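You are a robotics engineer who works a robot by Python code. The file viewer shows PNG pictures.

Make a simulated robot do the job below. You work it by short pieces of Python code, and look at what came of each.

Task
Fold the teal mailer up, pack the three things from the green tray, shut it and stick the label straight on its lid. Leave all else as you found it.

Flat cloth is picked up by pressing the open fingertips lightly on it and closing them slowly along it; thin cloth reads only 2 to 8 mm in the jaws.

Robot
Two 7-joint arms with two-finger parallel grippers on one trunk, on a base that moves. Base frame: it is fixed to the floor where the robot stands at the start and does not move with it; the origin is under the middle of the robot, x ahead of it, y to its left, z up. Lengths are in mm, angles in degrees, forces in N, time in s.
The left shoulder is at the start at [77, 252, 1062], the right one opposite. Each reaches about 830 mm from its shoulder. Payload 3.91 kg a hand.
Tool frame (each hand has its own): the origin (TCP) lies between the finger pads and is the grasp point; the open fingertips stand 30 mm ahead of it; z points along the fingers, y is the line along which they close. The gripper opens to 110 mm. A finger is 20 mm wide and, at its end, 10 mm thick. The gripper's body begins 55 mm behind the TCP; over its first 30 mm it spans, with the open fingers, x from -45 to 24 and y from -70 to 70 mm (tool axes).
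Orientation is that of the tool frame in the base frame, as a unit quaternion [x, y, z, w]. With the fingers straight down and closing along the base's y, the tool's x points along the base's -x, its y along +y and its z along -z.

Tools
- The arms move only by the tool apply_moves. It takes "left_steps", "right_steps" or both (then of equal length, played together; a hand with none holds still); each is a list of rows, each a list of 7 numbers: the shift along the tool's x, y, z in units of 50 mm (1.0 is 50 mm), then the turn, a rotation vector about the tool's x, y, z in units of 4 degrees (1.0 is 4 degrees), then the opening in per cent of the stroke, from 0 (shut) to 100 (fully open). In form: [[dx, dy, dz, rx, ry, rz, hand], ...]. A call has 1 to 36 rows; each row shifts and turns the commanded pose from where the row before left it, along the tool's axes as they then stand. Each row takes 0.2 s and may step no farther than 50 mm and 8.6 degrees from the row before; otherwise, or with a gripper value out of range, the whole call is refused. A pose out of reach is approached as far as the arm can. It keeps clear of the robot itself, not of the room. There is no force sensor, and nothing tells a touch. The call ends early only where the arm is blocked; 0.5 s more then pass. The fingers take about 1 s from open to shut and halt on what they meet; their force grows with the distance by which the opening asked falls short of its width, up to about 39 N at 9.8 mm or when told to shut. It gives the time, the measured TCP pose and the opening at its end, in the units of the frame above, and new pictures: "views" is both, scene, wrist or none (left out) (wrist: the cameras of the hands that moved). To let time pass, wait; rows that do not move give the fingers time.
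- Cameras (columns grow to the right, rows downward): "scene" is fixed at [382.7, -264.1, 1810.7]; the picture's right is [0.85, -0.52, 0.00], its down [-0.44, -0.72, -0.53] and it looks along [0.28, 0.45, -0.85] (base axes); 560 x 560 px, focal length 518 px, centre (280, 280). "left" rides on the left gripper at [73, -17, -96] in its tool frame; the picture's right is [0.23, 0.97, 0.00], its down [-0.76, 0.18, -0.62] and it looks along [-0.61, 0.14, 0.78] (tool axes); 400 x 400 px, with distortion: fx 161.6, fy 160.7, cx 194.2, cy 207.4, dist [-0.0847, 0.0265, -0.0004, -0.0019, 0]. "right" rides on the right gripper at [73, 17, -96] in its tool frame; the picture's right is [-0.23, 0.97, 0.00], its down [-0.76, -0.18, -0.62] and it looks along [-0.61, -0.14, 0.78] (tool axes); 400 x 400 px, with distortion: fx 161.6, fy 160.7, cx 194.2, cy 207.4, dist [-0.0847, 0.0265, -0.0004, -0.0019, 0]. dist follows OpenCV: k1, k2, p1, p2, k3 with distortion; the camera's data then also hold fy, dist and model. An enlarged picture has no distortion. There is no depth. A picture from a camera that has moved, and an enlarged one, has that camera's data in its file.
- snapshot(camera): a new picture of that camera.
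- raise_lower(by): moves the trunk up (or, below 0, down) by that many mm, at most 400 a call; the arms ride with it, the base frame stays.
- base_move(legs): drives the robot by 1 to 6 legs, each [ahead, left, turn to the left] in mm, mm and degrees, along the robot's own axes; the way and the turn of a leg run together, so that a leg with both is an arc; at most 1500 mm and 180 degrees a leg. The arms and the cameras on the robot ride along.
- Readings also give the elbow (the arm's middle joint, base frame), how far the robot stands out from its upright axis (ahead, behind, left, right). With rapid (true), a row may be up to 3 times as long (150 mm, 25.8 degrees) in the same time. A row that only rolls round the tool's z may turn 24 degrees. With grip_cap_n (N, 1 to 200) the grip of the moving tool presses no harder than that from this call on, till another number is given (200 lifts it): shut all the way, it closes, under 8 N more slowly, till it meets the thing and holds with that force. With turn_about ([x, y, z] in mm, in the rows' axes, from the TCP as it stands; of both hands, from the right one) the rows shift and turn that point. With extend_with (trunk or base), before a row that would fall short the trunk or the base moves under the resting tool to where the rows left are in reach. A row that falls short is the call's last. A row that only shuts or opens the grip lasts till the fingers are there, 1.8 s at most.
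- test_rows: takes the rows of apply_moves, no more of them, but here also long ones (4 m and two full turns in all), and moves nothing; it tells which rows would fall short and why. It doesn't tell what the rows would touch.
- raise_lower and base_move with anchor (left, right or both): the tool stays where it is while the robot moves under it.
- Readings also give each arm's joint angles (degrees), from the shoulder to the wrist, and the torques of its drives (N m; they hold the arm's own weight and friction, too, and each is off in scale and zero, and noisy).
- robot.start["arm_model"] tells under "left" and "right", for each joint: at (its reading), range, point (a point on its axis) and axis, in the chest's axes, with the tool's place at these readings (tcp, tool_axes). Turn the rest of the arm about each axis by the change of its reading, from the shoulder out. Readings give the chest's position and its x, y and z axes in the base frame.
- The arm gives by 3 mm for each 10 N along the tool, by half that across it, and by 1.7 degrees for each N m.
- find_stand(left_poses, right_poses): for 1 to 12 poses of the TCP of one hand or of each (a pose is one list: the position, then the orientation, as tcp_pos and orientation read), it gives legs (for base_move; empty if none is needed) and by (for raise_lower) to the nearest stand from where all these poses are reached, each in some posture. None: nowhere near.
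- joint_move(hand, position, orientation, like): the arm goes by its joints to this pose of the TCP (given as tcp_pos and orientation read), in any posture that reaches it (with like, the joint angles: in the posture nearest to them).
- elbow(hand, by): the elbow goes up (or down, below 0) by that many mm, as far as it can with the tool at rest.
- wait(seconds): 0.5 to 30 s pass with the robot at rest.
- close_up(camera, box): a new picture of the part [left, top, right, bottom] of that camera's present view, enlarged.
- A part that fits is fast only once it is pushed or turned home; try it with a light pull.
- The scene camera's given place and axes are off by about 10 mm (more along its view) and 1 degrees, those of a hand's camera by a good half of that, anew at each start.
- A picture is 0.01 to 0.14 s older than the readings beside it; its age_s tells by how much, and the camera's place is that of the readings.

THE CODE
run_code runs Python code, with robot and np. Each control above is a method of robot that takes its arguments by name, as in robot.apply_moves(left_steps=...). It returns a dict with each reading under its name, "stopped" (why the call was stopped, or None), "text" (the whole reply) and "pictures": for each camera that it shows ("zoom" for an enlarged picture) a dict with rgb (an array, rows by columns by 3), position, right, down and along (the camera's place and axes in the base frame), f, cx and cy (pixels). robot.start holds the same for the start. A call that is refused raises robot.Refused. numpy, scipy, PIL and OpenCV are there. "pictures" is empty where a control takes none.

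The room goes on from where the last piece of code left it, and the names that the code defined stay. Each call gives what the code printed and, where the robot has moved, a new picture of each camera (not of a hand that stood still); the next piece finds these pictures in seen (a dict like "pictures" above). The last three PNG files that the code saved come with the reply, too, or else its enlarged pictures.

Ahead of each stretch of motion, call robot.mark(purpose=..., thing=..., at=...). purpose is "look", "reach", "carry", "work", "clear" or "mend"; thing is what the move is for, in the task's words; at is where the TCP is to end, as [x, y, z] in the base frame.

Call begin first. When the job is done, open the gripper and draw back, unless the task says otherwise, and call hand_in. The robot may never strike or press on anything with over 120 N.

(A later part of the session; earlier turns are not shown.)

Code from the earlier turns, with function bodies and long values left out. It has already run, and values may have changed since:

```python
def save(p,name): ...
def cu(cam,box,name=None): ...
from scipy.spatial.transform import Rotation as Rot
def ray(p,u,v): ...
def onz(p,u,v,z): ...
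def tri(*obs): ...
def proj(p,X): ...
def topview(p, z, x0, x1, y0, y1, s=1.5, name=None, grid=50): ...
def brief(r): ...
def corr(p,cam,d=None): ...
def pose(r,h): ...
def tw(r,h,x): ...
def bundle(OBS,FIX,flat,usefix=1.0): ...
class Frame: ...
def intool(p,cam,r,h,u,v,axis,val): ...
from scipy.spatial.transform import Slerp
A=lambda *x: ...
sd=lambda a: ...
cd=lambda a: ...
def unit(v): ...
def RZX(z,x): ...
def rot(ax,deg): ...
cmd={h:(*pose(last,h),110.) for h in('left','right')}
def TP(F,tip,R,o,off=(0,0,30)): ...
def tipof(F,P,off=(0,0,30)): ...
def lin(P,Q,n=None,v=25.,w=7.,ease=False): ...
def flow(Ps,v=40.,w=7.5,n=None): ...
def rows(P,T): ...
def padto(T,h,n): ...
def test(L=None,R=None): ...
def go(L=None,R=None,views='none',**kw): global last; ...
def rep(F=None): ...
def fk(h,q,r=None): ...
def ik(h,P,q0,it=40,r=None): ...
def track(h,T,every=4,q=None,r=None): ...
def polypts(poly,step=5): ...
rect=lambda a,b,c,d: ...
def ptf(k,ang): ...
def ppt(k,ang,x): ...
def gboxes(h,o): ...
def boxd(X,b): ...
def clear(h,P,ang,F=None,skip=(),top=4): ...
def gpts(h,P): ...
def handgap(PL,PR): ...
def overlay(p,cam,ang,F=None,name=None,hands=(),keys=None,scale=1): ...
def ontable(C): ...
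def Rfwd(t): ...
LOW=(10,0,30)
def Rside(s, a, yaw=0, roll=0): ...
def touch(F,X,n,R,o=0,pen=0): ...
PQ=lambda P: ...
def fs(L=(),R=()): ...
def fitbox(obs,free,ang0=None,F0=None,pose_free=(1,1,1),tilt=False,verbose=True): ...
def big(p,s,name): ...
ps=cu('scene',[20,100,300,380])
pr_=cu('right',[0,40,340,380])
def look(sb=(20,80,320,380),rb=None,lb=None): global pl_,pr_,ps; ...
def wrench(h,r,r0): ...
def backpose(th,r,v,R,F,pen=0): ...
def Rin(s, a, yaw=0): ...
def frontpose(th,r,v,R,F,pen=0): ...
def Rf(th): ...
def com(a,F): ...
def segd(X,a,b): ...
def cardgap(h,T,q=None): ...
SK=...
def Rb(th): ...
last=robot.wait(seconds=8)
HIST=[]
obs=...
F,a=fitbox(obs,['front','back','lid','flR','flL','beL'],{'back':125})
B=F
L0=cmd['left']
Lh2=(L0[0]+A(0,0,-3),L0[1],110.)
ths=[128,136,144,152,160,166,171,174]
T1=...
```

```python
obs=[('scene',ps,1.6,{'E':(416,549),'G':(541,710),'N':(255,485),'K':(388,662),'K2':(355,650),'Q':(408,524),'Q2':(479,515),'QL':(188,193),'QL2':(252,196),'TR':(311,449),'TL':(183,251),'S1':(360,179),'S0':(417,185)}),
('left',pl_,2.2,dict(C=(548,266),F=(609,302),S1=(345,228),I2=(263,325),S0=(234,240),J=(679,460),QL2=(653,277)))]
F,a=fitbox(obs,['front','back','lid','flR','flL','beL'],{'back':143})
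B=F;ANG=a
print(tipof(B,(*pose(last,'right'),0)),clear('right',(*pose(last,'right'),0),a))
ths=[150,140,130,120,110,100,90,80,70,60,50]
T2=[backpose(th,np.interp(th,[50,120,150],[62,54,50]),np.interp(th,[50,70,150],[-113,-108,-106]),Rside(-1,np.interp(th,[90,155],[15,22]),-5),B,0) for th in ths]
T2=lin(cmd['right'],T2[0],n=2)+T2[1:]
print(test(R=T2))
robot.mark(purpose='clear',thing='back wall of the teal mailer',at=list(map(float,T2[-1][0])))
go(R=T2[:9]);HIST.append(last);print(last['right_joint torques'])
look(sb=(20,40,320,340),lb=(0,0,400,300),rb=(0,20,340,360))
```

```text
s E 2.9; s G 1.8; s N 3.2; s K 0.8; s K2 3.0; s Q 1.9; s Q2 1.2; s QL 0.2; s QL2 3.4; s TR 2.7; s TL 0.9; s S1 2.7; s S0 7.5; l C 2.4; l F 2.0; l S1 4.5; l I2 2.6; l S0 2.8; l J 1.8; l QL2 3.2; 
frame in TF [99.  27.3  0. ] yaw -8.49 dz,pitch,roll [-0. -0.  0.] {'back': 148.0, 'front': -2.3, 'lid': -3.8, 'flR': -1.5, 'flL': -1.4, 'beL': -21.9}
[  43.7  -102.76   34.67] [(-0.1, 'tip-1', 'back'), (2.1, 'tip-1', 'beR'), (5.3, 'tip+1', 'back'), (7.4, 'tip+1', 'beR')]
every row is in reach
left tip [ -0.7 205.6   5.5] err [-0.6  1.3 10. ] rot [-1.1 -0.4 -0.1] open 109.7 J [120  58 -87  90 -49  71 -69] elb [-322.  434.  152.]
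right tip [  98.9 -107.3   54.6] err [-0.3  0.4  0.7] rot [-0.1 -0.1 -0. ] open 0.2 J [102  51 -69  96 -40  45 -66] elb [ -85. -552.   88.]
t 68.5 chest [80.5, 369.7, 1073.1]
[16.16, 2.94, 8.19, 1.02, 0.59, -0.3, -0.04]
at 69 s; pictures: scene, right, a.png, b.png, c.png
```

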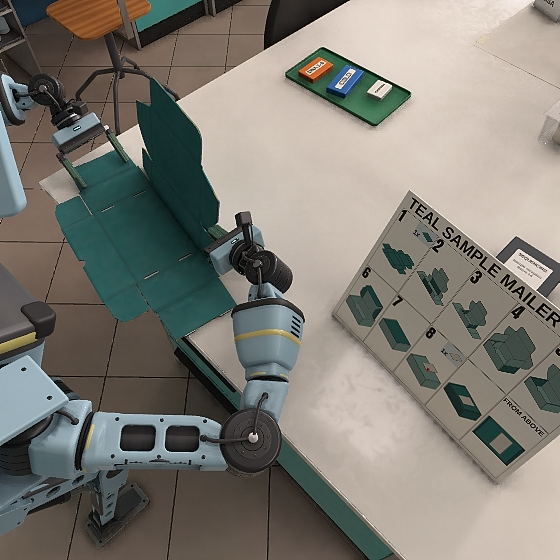

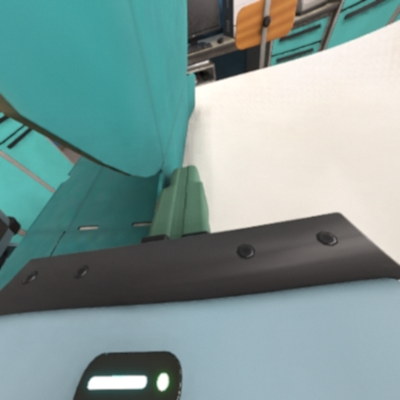

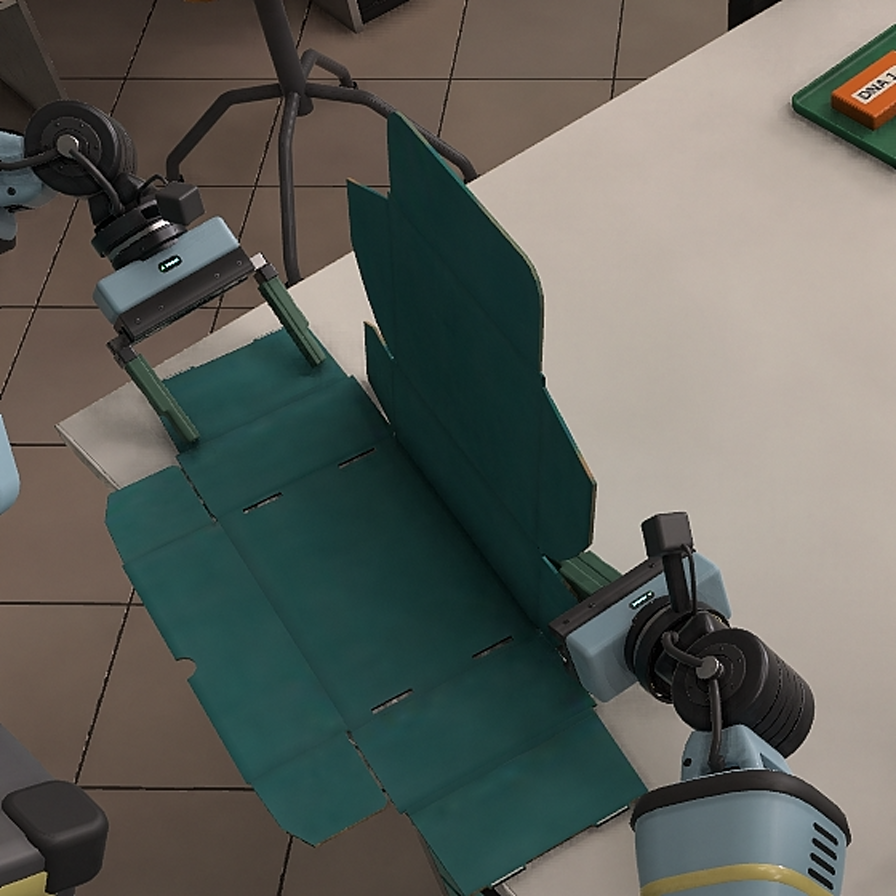

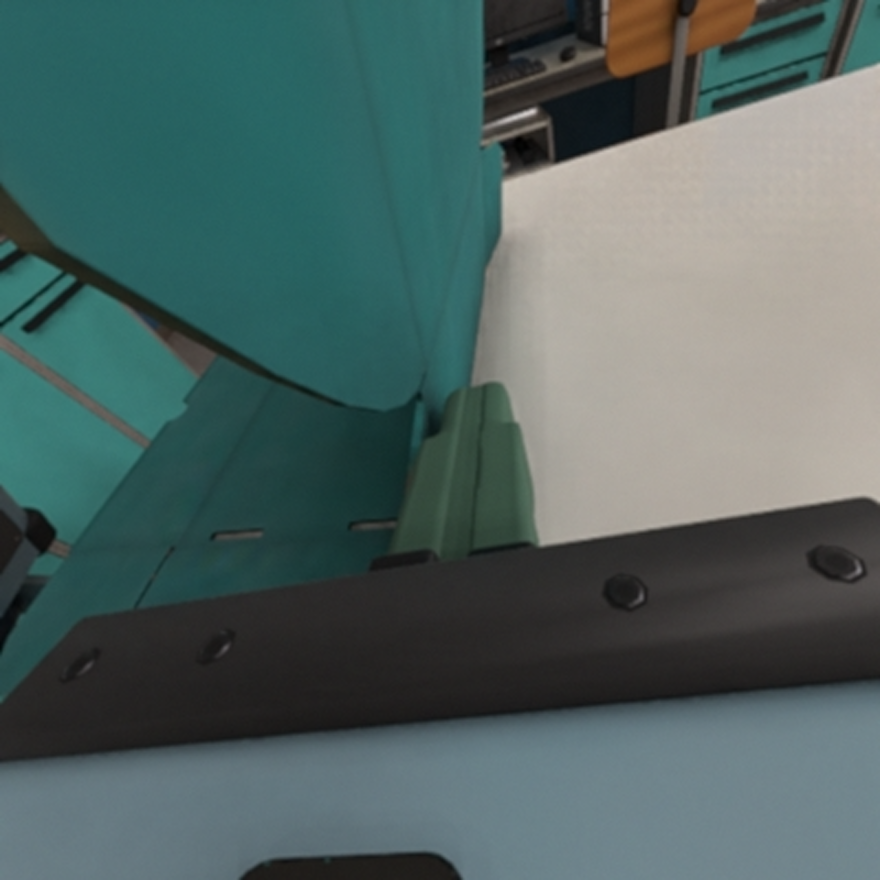

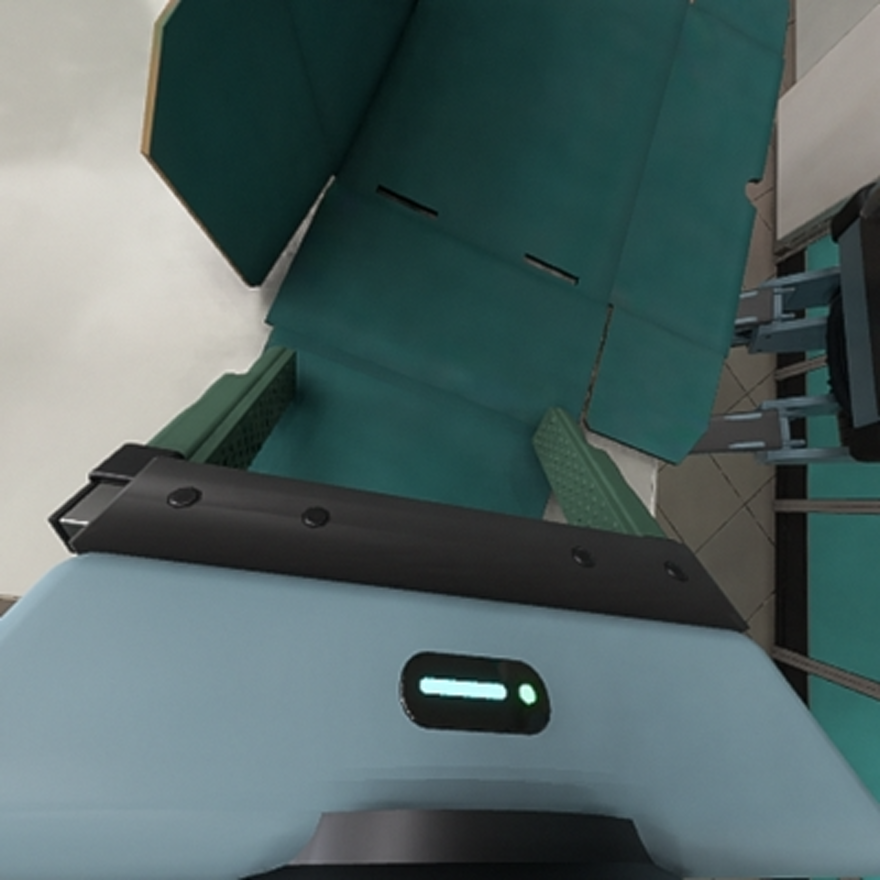

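```python
obs=[('scene',ps,1.6,{'A':(392,701),'B':(493,647),'C':(263,503),'D':(357,458),'E':(348,731),'F':(216,523),'N':(189,662),'K':(317,846),'K2':(286,830),'J':(108,494),'J2':(105,523),'Q':(595,483),'Q2':(590,543),'QL':(347,179),'TR':(543,376),'I2':(354,376),'I':(176,458),'S1':(364,321),'M':(394,434),'U':(286,328)}),
('left',pl_,2.2,dict(D=(407,201),C=(552,269),M=(333,177),F=(612,305),S1=(147,153),S=(161,25),I2=(265,321),S0=(254,286),J=(677,464),N=(750,195))),('right',pr_,2.2,dict(A=(237,535),E=(173,548),Q2=(50,250)))]
F,a=fitbox(obs,['front','back','lid','flR','flL','beL'],{'back':82})
B=F;ANG=a
print(tipof(B,(*pose(last,'right'),0)),clear('right',(*pose(last,'right'),0),a))
overlay(ps,'scene',a,F,name='a.png',scale=1.6);overlay(pl_,'left',a,F,name='b.png',scale=2.2);big(cu('right',[140,140,220,220]),2,'c.png')
```

```text
s A 1.9; s B 1.3; s C 0.9; s D 0.5; s E 2.3; s F 2.9; s N 2.4; s K 1.8; s K2 2.5; s J 2.3; s J2 1.0; s Q 2.0; s Q2 1.5; s QL 1.5; s TR 1.4; s I2 2.4; s I 2.6; s S1 2.6; s M 2.5; s U 14.1; l D 3.0; l C 2.4; l M 1.6; l F 1.7; l S1 1.1; l S 1.6; l I2 3.6; l S0 0.9; l J 0.6; l N 4.1; r A 2.1; r E 1.7; r Q2 2.1; 
frame in TF [94.4 27.7  0. ] yaw -9.37 dz,pitch,roll [-0.  0. -0.] {'back': 79.0, 'front': -1.6, 'lid': -0.4, 'flR': 0.2, 'flL': -0.5, 'beL': -11.1}
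[ 105.19 -105.49   54.6 ] [(1.3, 'fing-1', 'beR'), (2.2, 'car-1', 'beR'), (4.8, 'tip-1', 'back'), (5.1, 'tip-1', 'beR')]
at 69 s; pictures: a.png, b.png, c.png
```

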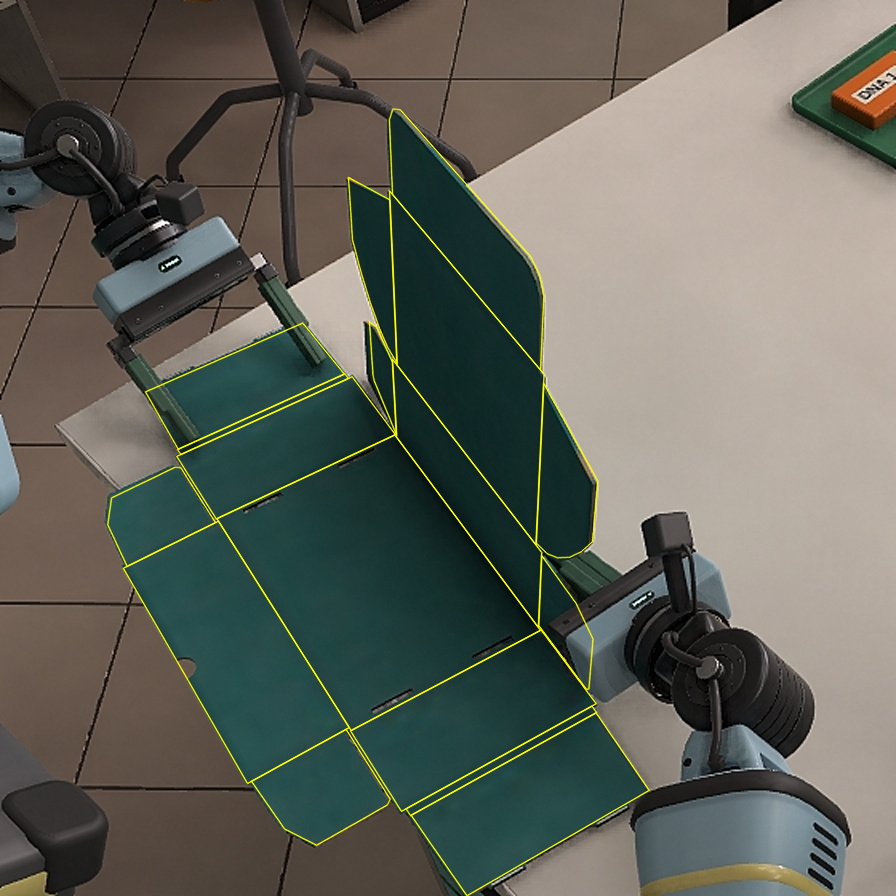

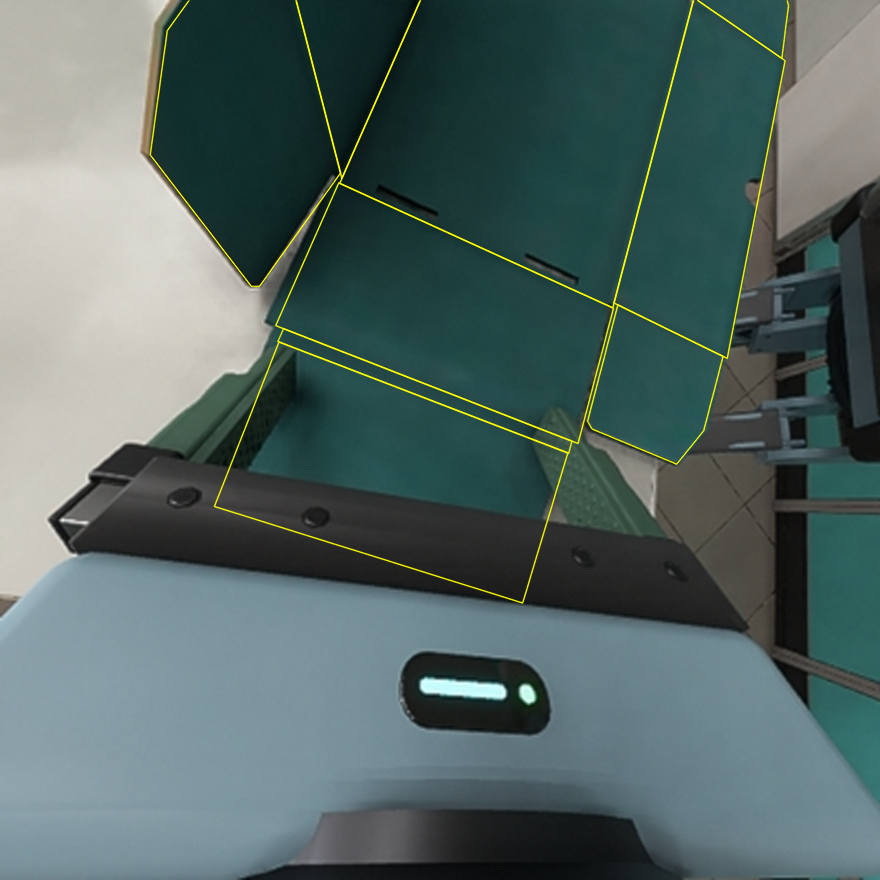

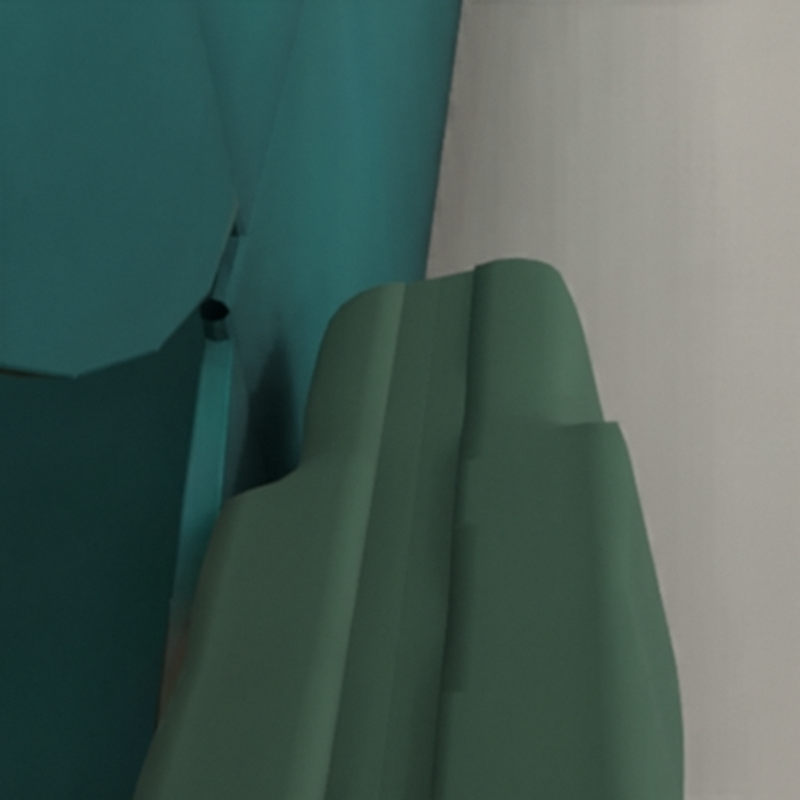

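```python
T2=[backpose(th,r,v,Rside(-1,16,-2),B,0) for th,r,v in((68,57,-114),(60,58,-120),(52,58,-126),(45,58,-130))]
go(R=T2);HIST.append(last);print(last['right_joint torques'])
look(sb=(20,40,320,340),lb=(0,0,400,300),rb=(0,20,340,360))
```

```text
left tip [  0.8 205.9   5.5] err [-0.7  1.3 10. ] rot [-1.1 -0.4 -0.1] open 109.6 J [120  58 -87  90 -49  71 -69] elb [-324.  429.  152.]
right tip [ 128.4 -128.5   26.4] err [ 0.7  1.5 -2.2] rot [-0.  -0.1  0.3] open 0.2 J [ 98  53 -68  93 -40  45 -69] elb [ -80. -558.   78.]
t 69.7 chest [80.5, 369.7, 1073.1]
[15.83, 3.38, 8.16, 1.39, 0.61, -0.35, -0.01]
at 70 s; pictures: scene, right, a.png, b.png, c.png
```

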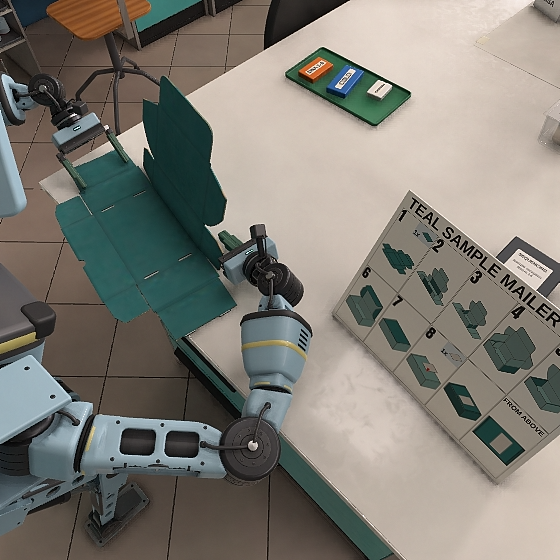

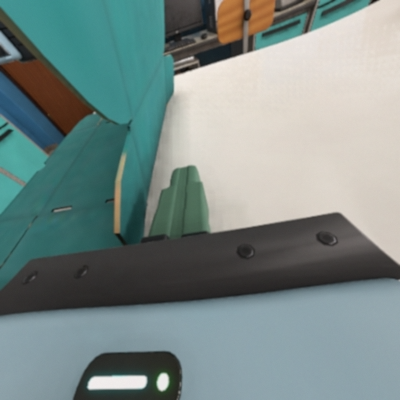

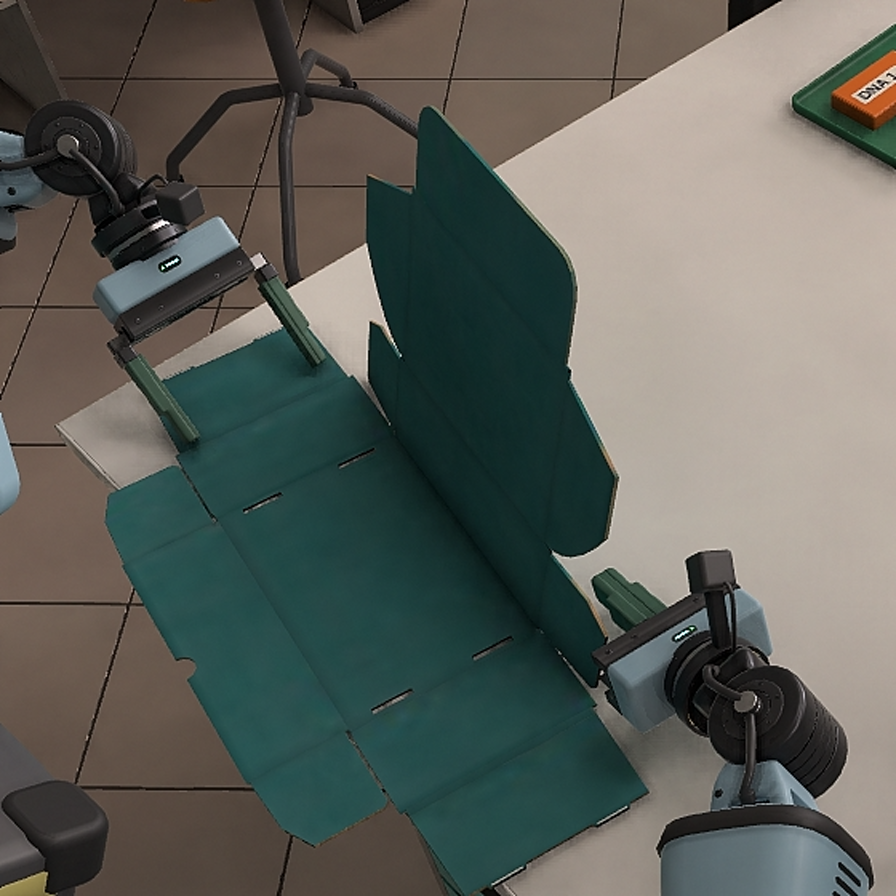

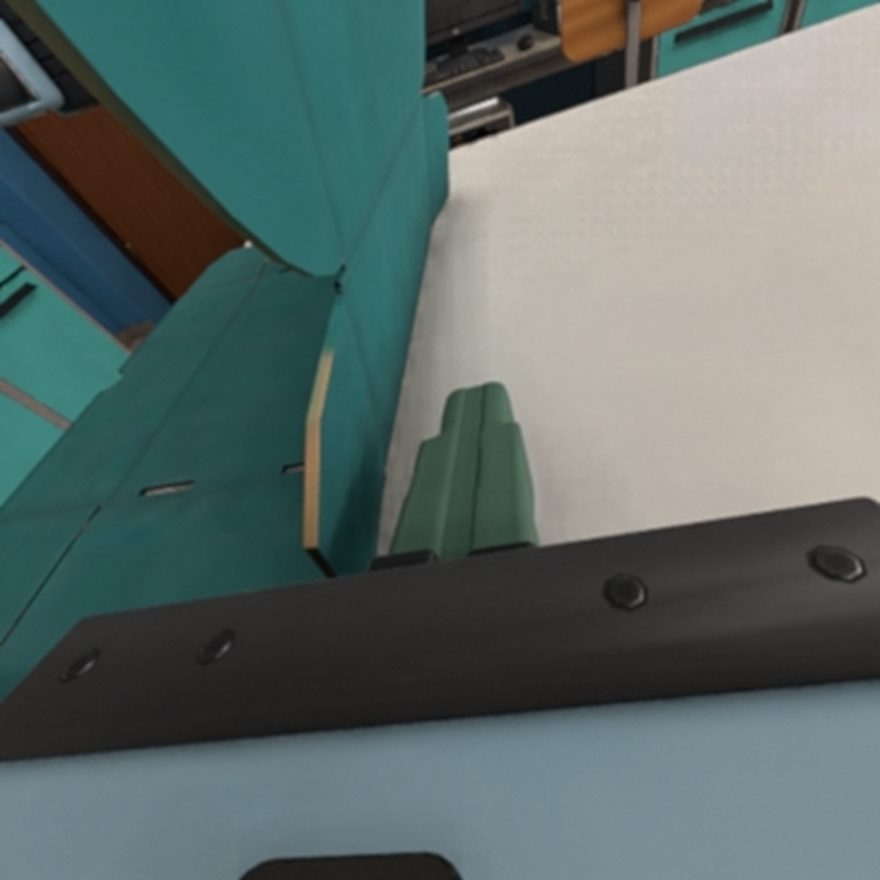

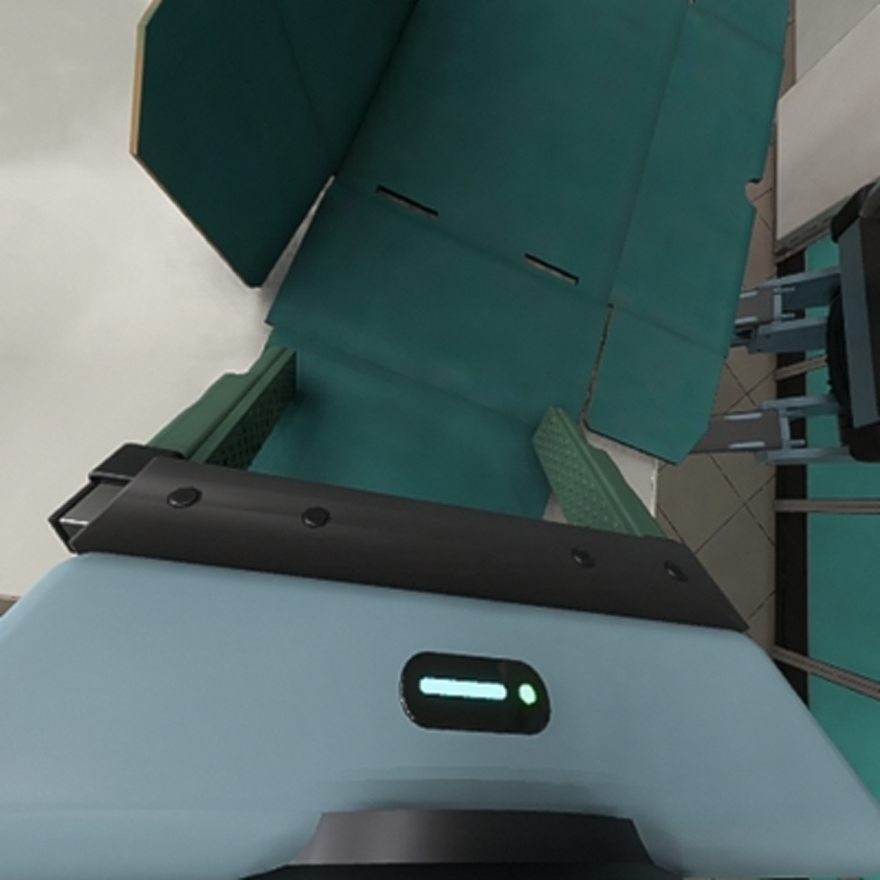

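```python
obs=[('scene',ps,1.6,{'A':(392,701),'B':(493,647),'C':(263,503),'D':(357,458),'E':(348,731),'F':(216,523),'N':(189,662),'K':(317,846),'K2':(286,830),'J':(108,494),'J2':(105,523),'Q':(617,478),'Q2':(607,539),'QL':(367,175),'TR':(570,369),'I2':(354,376),'I':(176,458),'S1':(369,320),'M':(394,434),'G2':(649,793),'R':(597,705)}),
('left',pl_,2.2,dict(D=(407,201),C=(552,269),M=(333,177),F=(612,305),S1=(135,155),S=(143,25),I2=(265,321),S0=(254,286),J=(677,464),N=(750,195))),('right',pr_,2.2,dict(A=(168,489),E=(100,507),P=(311,547),P2=(313,422)))]
F,a=fitbox(obs,['front','back','lid','flR','flL','beL','beR'],{'back':75})
B=F;ANG=a
```

```text
s A 1.7; s B 1.0; s C 0.8; s D 0.4; s E 2.2; s F 3.0; s N 2.4; s K 1.9; s K2 2.7; s J 2.4; s J2 1.4; s Q 2.6; s Q2 2.0; s QL 1.0; s TR 1.0; s I2 1.7; s I 2.7; s S1 3.4; s M 3.0; s G2 2.4; s R 2.0; l D 2.8; l C 2.2; l M 1.7; l F 1.6; l S1 1.4; l S 1.5; l I2 3.2; l S0 1.6; l J 0.8; l N 4.2; r A 2.7; r E 2.1; r P 0.5; r P2 0.6; 
frame in TF [94.4 27.4  0. ] yaw -9.51 dz,pitch,roll [ 0. -0. -0.] {'back': 73.8, 'front': -1.5, 'lid': 0.0, 'flR': 1.1, 'flL': 1.1, 'beL': -10.3, 'beR': -6.0}
at 70 s; pictures: none, as the robot has not moved
```

```python
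def standr(x,y,hd,r=None):
    r=r or last;x0,y0,h0=r['robot x, y, heading'];Rz=rot([0,0,1],hd-h0);q=dict(r)
    q['chest position']=Rz.apply(A(r['chest position'])-A(x0,y0,0))+A(x,y,0);q['chest axes']=Rz.apply(A(r['chest axes']));return q
def earpath(F,s,e,alphas,r=56,z=33,a=18,wall=90,pen=0.):
    """ear on side s (+1 left), end e (+1 back): one fingertip sweeps it round, the other goes behind its wall"""
    R=Rside(s,a);out=[];yax=R.apply([0,1,0]);k=-e*np.sign(yax[0])   # tool-y sign of the pushing finger
    uw=e*(76+z/np.tan(np.radians(wall)))
    for al in alphas:
        d=A(-e*sd(al),s*cd(al),0);n=A(-e*cd(al),-s*sd(al),0)   # along the ear, and the push direction
        X=A(uw,s*114.5,z)+d*r-n*1.5
        o=float(np.interp(al,[35,80,100,180],[0,1,1,1]))
        C=R.apply(np.array([[x,k*y,0] for x in(-10,10) for y in(0,9)]));j=np.argmax(C@n)   # corners of the pushing finger from its pad's tip middle
        cu_=np.interp(al,[80,100],[9,0]);pad=X-R.apply([0,k*cu_,0]);pad=pad-n*(((pad+C)@n).max()-X@n-pen)
        gap=e*(uw+e*(1.5+np.interp(al,[80,105,130],[9,5,0]))-pad[0]);o=max(0.,o*gap)
        out.append(TP(F,pad-R.apply([0,k*o/2,0]),R,o))
    return out
als=[-12,0,15,30,45,60,75,90,105,120,135,145,152]
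TE=earpath(B,-1,1,als)
for al,P in zip(als,TE): print(al,tipof(B,P).round(0),round(P[2]),clear('right',P,{'back':90,'beR':al},top=4))
Lh=TP(B,[15,50,-11],Rfwd(18),110,LOW)
def Rfs(s,th): return Rside(s,np.interp(th,[0,20,50,90,135],[-4,0,12,15,20]),np.interp(th,[0,30,60,135],[10,14,8,5]))
ths=[-8,4,15,28,42,56,70,85,100,112,122,130,135]
TW=[frontpose(th,67,-109,Rfs(-1,th),B,0) for th in ths]
for th,P in zip(ths,TW): print(th,tipof(B,P).round(0),clear('right',P,{'back':74,'front':th,'beR':85},skip=[('tip','front'),('tip','feR')],top=3),clear('left',Lh,{'back':92,'front':th},skip=[('tip','base'),('tip','table'),('tip','out')],top=1),handgap(Lh,P))
keys=[TE[0],TE[-1],TW[0],TW[6],TW[-1],TP(B,[-62,-262,-12],Rin(-1,45),0),TP(B,[0,-170,130],Rin(-1,70),0),TP(B,[0,-95,78],Rin(-1,85),70),TP(B,[0,-114,10],Rin(-1,90),10)]
print('now',B.l([*last['robot x, y, heading'][:2],0]),last['robot x, y, heading'][2]-B.ang)
for (u,v,dh) in[(-560,-30,3),(-560,-70,8),(-540,-70,8)]:
    X=B.w([u,v,0]);rr=standr(X[0],X[1],B.ang+dh);print(u,v,dh);q=A(last['right_joint angles'])
    for P in keys: q,e,_=ik('right',P,q,40,rr);print('  ',q.round(0),round(e,1))
    print('  L',ik('left',Lh,[135,20,-90,115,-110,90,-80],40,rr)[:2])
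```

```text
-12 [  99. -169.   33.] 0 [(-3.6, 'tip-1', 'beR'), (5.5, 'fing-1', 'beR'), (6.4, 'tip+1', 'beR'), (9.1, 'fing+1', 'beR')]
0 [  87. -171.   33.] 0 [(-1.0, 'tip-1', 'beR'), (5.6, 'fing-1', 'beR'), (9.0, 'tip+1', 'beR'), (11.2, 'fing+1', 'beR')]
15 [  73. -169.   33.] 0 [(-0.1, 'tip-1', 'beR'), (6.8, 'fing-1', 'beR'), (8.8, 'tip+1', 'beR'), (12.6, 'body2', 'table')]
30 [  60. -165.   33.] 0 [(0.4, 'tip-1', 'beR'), (8.2, 'tip+1', 'beR'), (10.1, 'fing-1', 'beR'), (12.6, 'body2', 'table')]
45 [  52. -157.   33.] 9 [(0.5, 'tip-1', 'beR'), (12.0, 'body2', 'inR'), (12.5, 'tip+1', 'beR'), (12.6, 'body2', 'table')]
60 [  52. -146.   33.] 27 [(0.2, 'tip-1', 'beR'), (9.6, 'body2', 'inR'), (12.6, 'body2', 'table'), (16.5, 'body', 'inR')]
75 [  56. -133.   33.] 48 [(0.2, 'tip-1', 'beR'), (9.6, 'body2', 'inR'), (12.6, 'body2', 'table'), (14.9, 'tip+1', 'back')]
90 [  55. -119.   33.] 60 [(0.4, 'tip-1', 'beR'), (7.5, 'tip+1', 'beR'), (7.6, 'tip+1', 'back'), (9.6, 'body2', 'inR')]
105 [  52. -104.   33.] 62 [(0.4, 'tip-1', 'beR'), (3.2, 'cam', 'flR'), (5.0, 'tip+1', 'back'), (5.0, 'tip+1', 'beR')]
120 [ 52. -90.  33.] 54 [(-8.7, 'cam', 'flR'), (0.5, 'tip-1', 'beR'), (2.0, 'fing+1', 'back'), (2.0, 'fing+1', 'beR')]
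135 [ 56. -78.  33.] 44 [(-16.1, 'cam', 'flR'), (-0.0, 'fing+1', 'back'), (0.0, 'fing+1', 'beR'), (-0.0, 'tip+1', 'back')]
145 [ 59. -71.  33.] 36 [(-19.2, 'cam', 'flR'), (-0.1, 'stalk', 'flR'), (-0.0, 'fing+1', 'back'), (0.0, 'fing+1', 'beR')]
152 [ 62. -66.  33.] 30 [(-16.2, 'cam', 'flR'), (-3.2, 'stalk', 'flR'), (-0.0, 'fing+1', 'back'), (-0.0, 'fing+1', 'beR')]
-8 [-141. -109.  -23.] [(2.3, 'fing-1', 'feR'), (2.7, 'fing+1', 'feR'), (4.5, 'car+1', 'feR')] [(14.7, 'fing+1', 'base')] (153.1, 'tip+1')
4 [-144. -109.   -9.] [(1.7, 'fing+1', 'feR'), (2.1, 'car+1', 'feR'), (2.6, 'fing-1', 'feR')] [(14.7, 'fing+1', 'base')] (146.4, 'tip+1')
15 [-144. -109.    3.] [(0.9, 'car+1', 'feR'), (1.3, 'fing+1', 'feR'), (4.8, 'fing-1', 'feR')] [(14.7, 'fing+1', 'base')] (141.5, 'tip+1')
28 [-142. -109.   17.] [(0.1, 'fing+1', 'feR'), (4.8, 'car+1', 'feR'), (7.5, 'fing-1', 'feR')] [(14.7, 'fing+1', 'base')] (135.7, 'tip+1')
42 [-136. -109.   32.] [(-2.0, 'fing+1', 'feR'), (5.1, 'car+1', 'feR'), (9.5, 'fing-1', 'feR')] [(14.7, 'fing+1', 'base')] (129.3, 'tip+1')
56 [-126. -109.   45.] [(-2.9, 'fing+1', 'feR'), (3.9, 'car+1', 'feR'), (11.3, 'body', 'feR')] [(14.7, 'fing+1', 'base')] (124.6, 'tip+1')
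70 [-112. -109.   57.] [(-1.4, 'fing+1', 'feR'), (3.4, 'car+1', 'feR'), (12.0, 'body', 'feR')] [(-3.2, 'cam', 'front')] (114.9, 'tip+1')
85 [ -94. -109.   64.] [(-1.2, 'fing+1', 'feR'), (6.2, 'car+1', 'feR'), (12.8, 'body', 'feR')] [(-2.2, 'cam', 'front')] (103.1, 'tip+1')
100 [ -77. -109.   67.] [(-0.1, 'fing+1', 'feR'), (10.4, 'car+1', 'feR'), (14.0, 'body', 'feR')] [(4.9, 'cam', 'front')] (95.0, 'tip+1')
112 [ -64. -109.   66.] [(1.4, 'fing+1', 'feR'), (14.3, 'car+1', 'feR'), (14.8, 'fing-1', 'feR')] [(14.7, 'fing+1', 'base')] (91.2, 'tip+1')
122 [ -53. -109.   63.] [(2.4, 'fing+1', 'feR'), (15.2, 'fing-1', 'feR'), (16.2, 'body', 'feR')] [(8.7, 'body', 'front')] (87.0, 'tip+1')
130 [ -44. -109.   59.] [(4.0, 'fing+1', 'feR'), (15.3, 'fing-1', 'feR'), (17.0, 'body', 'feR')] [(6.3, 'body', 'front')] (84.2, 'tip+1')
135 [ -39. -109.   56.] [(5.2, 'fing+1', 'feR'), (15.2, 'fing-1', 'feR'), (17.4, 'body', 'feR')] [(11.1, 'car+1', 'front')] (83.0, 'tip+1')
now [-473.15 -140.43 -903.  ] 13.547606611552363
-560 -30 3
   [105.  41. -67.  61. -37.  72. -80.] 0.0
   [104.  38. -70.  78. -42.  55. -70.] 0.0
   [  50.   62.  -45.  124.  -20.   28. -106.] 0.0
   [ 97.  70. -72. 128. -44.  27. -59.] 0.0
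   [105.  59. -73. 110. -46.  41. -56.] 0.0
   [  96.   70.  -61.  106.  -60.   70. -148.] 0.0
   [ 132.   40.  -74.   87.  -71.   96. -124.] 0.0
   [ 136.   24.  -87.   84.  -76.   96. -116.] 0.0
   [ 132.   26.  -92.   88.  -81.   93. -115.] 0.0
  L (array([ 129.34,   19.43,  -92.34,   91.57, -100.13,   83.45, -110.14]), np.float64(0.0002189564032225637))
-560 -70 8
   [103.  47. -67.  71. -37.  64. -76.] 0.0
   [103.  43. -71.  84. -43.  49. -67.] 0.0
   [  44.   61.  -41.  128.  -23.   21. -105.] 0.0
   [106.  72. -83. 132. -48.  18. -53.] 0.0
   [111.  63. -82. 115. -46.  32. -53.] 0.0
   [ 102.   77.  -69.  113.  -59.   63. -144.] 0.0
   [ 132.   43.  -73.   92.  -72.   96. -117.] 0.0
   [ 136.   26.  -87.   86.  -76.   96. -110.] 0.0
   [ 132.   28.  -92.   90.  -82.   93. -110.] 0.0
  L (array([ 129.02,   17.91,  -92.08,   88.82,  -99.6 ,   81.97, -116.22]), np.float64(1.2569294610538418e-05))
-540 -70 8
   [101.  51. -66.  78. -37.  61. -75.] 0.0
   [103.  46. -71.  90. -44.  46. -65.] 0.0
   [  39.   62.  -39.  131.  -24.   19. -107.] 0.0
   [110.  74. -87. 136. -50.  15. -51.] 0.0
   [113.  65. -85. 120. -47.  30. -51.] 0.0
   [ 104.   80.  -72.  117.  -58.   61. -144.] 0.0
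   [ 131.   44.  -71.   97.  -71.   96. -114.] 0.0
   [ 136.   28.  -86.   91.  -76.   96. -107.] 0.0
   [ 132.   29.  -91.   95.  -81.   93. -106.] 0.0
  L (array([ 129.33,   19.7 ,  -92.07,   94.09,  -99.83,   82.66, -112.79]), np.float64(1.4682726486685249e-06))
at 70 s; pictures: none, as the robot has not moved
```

```python
Lh=TP(B,[20,50,-11],Rfwd(13),110,LOW);Lo=TP(B,[15,50,28],Rfwd(13),110,LOW)
for b,f in((74,0),(93,0),(95,75),(95,120),(95,135)): print(clear('left',Lh,{'back':b,'front':f},skip=[('tip','base'),('tip','table'),('tip','out'),('fing','base'),('fing','table'),('fing','out')],top=2))
L0=cmd['left'];up=(L0[0]+A(0,0,22),L0[1],110.)
mid=Slerp([0,1],Rot.concatenate([B.R.inv()*L0[1],Rfwd(13)]))(0.5)
TL=lin(L0,up,n=2)+flow([up,TP(B,[-5,135,50],mid,110),Lo],v=35,w=8.2)
print(len(TL),[clear('left',P,ANG,top=1)[0] for P in TL]);print(test(L=TL))
x0,y0,h0=last['robot x, y, heading'];X=B.w([-560,-30,0]);dh=B.ang+3-h0
def leg(X,hd):
    x0,y0,h0=last['robot x, y, heading'];dh=(hd-h0+180)%360-180;d=rot([0,0,1],-(h0+dh/2)).apply([X[0]-x0,X[1]-y0,0])/np.sinc(np.radians(dh/2)/np.pi)
    return [float(d[0]),float(d[1]),float(dh)]
print(leg(X,B.ang+3))
```

```text
[(35.4, 'tip+1', 'back'), (35.4, 'tip-1', 'back')]
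[(4.0, 'body2', 'flL'), (4.1, 'body2', 'lid')]
[(-0.2, 'body2', 'flL'), (-0.1, 'body2', 'lid')]
[(-0.2, 'body2', 'flL'), (-0.1, 'body2', 'lid')]
[(-0.2, 'body2', 'flL'), (-0.1, 'body2', 'lid')]
19 [(-1.0, 'tip+1', 'inL'), (10.0, 'tip+1', 'inL'), (13.3, 'tip+1', 'spL'), (16.8, 'tip+1', 'outL'), (20.1, 'tip+1', 'outL'), (23.3, 'tip+1', 'outL'), (26.3, 'tip+1', 'outL'), (28.9, 'tip+1', 'outL'), (30.7, 'tip+1', 'outL'), (31.9, 'tip+1', 'outL'), (32.1, 'tip+1', 'outL'), (32.6, 'tip+1', 'outL'), (33.1, 'tip+1', 'outL'), (33.7, 'tip+1', 'outL'), (33.4, 'tip+1', 'outL'), (32.5, 'tip+1', 'outL'), (31.3, 'tip+1', 'outL'), (29.8, 'tip+1', 'outL'), (28.0, 'tip+1', 'base')]
every row is in reach
[-70.15278781762407, 121.94563976505052, -10.547606611552368]
at 70 s; pictures: scene
```

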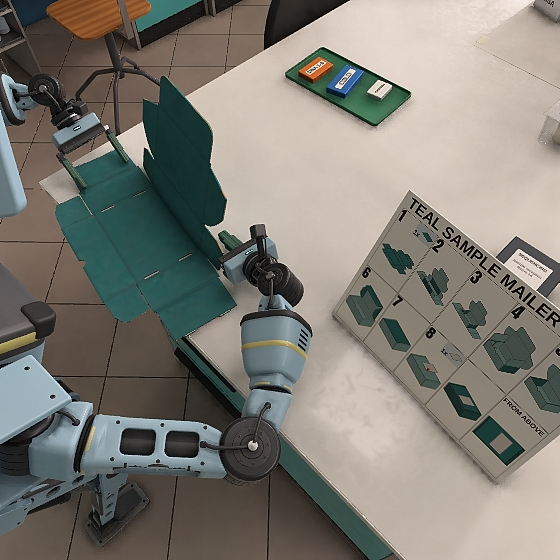

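```python
robot.mark(purpose='reach',thing='base of the teal mailer (hold it down)',at=list(map(float,Lh[0])))
go(L=TL)
last=robot.base_move(legs=[leg(X,B.ang+3)],anchor='both');print(last['stopped'],last['robot x, y, heading']);rep()
look(sb=(20,40,320,340),lb=(0,0,400,300),rb=(0,20,340,360))
```

```text
left tip [25.7 49.1 30.3] err [ 1. -1.  0.] rot [0.2 0.1 0.2] open 109.9 J [ 136   26  -91  102  -89   86 -117] elb [-189.  311.  228.]
right tip [ 129.8 -127.2   28.5] err [ 1.8  2.2 -0.2] rot [0.1 0.  0.3] open 0.2 J [ 99  53 -69  93 -39  45 -69] elb [ -79. -559.   78.]
t 74.0 chest [82.1, 371.1, 1071.7]
None [-65.8, 459.2, 6.7]
left tip [23.8 48.  31.3] err [-0.8 -2.   1.1] rot [ 0.1  0.2 -0.2] open 109.9 J [ 134   17  -92   85  -90   87 -115] elb [-182.  312.  225.]
right tip [ 129.5 -129.2   28.5] err [ 1.3  0.1 -0.1] rot [-0.  -0.1 -0.1] open 0.2 J [107  29 -67  45 -37  77 -85] elb [-166. -397.   92.]
t 77.7 chest [-9.7, 465.3, 1072.1]
at 78 s; pictures: scene, left, a.png, b.png, c.png
```

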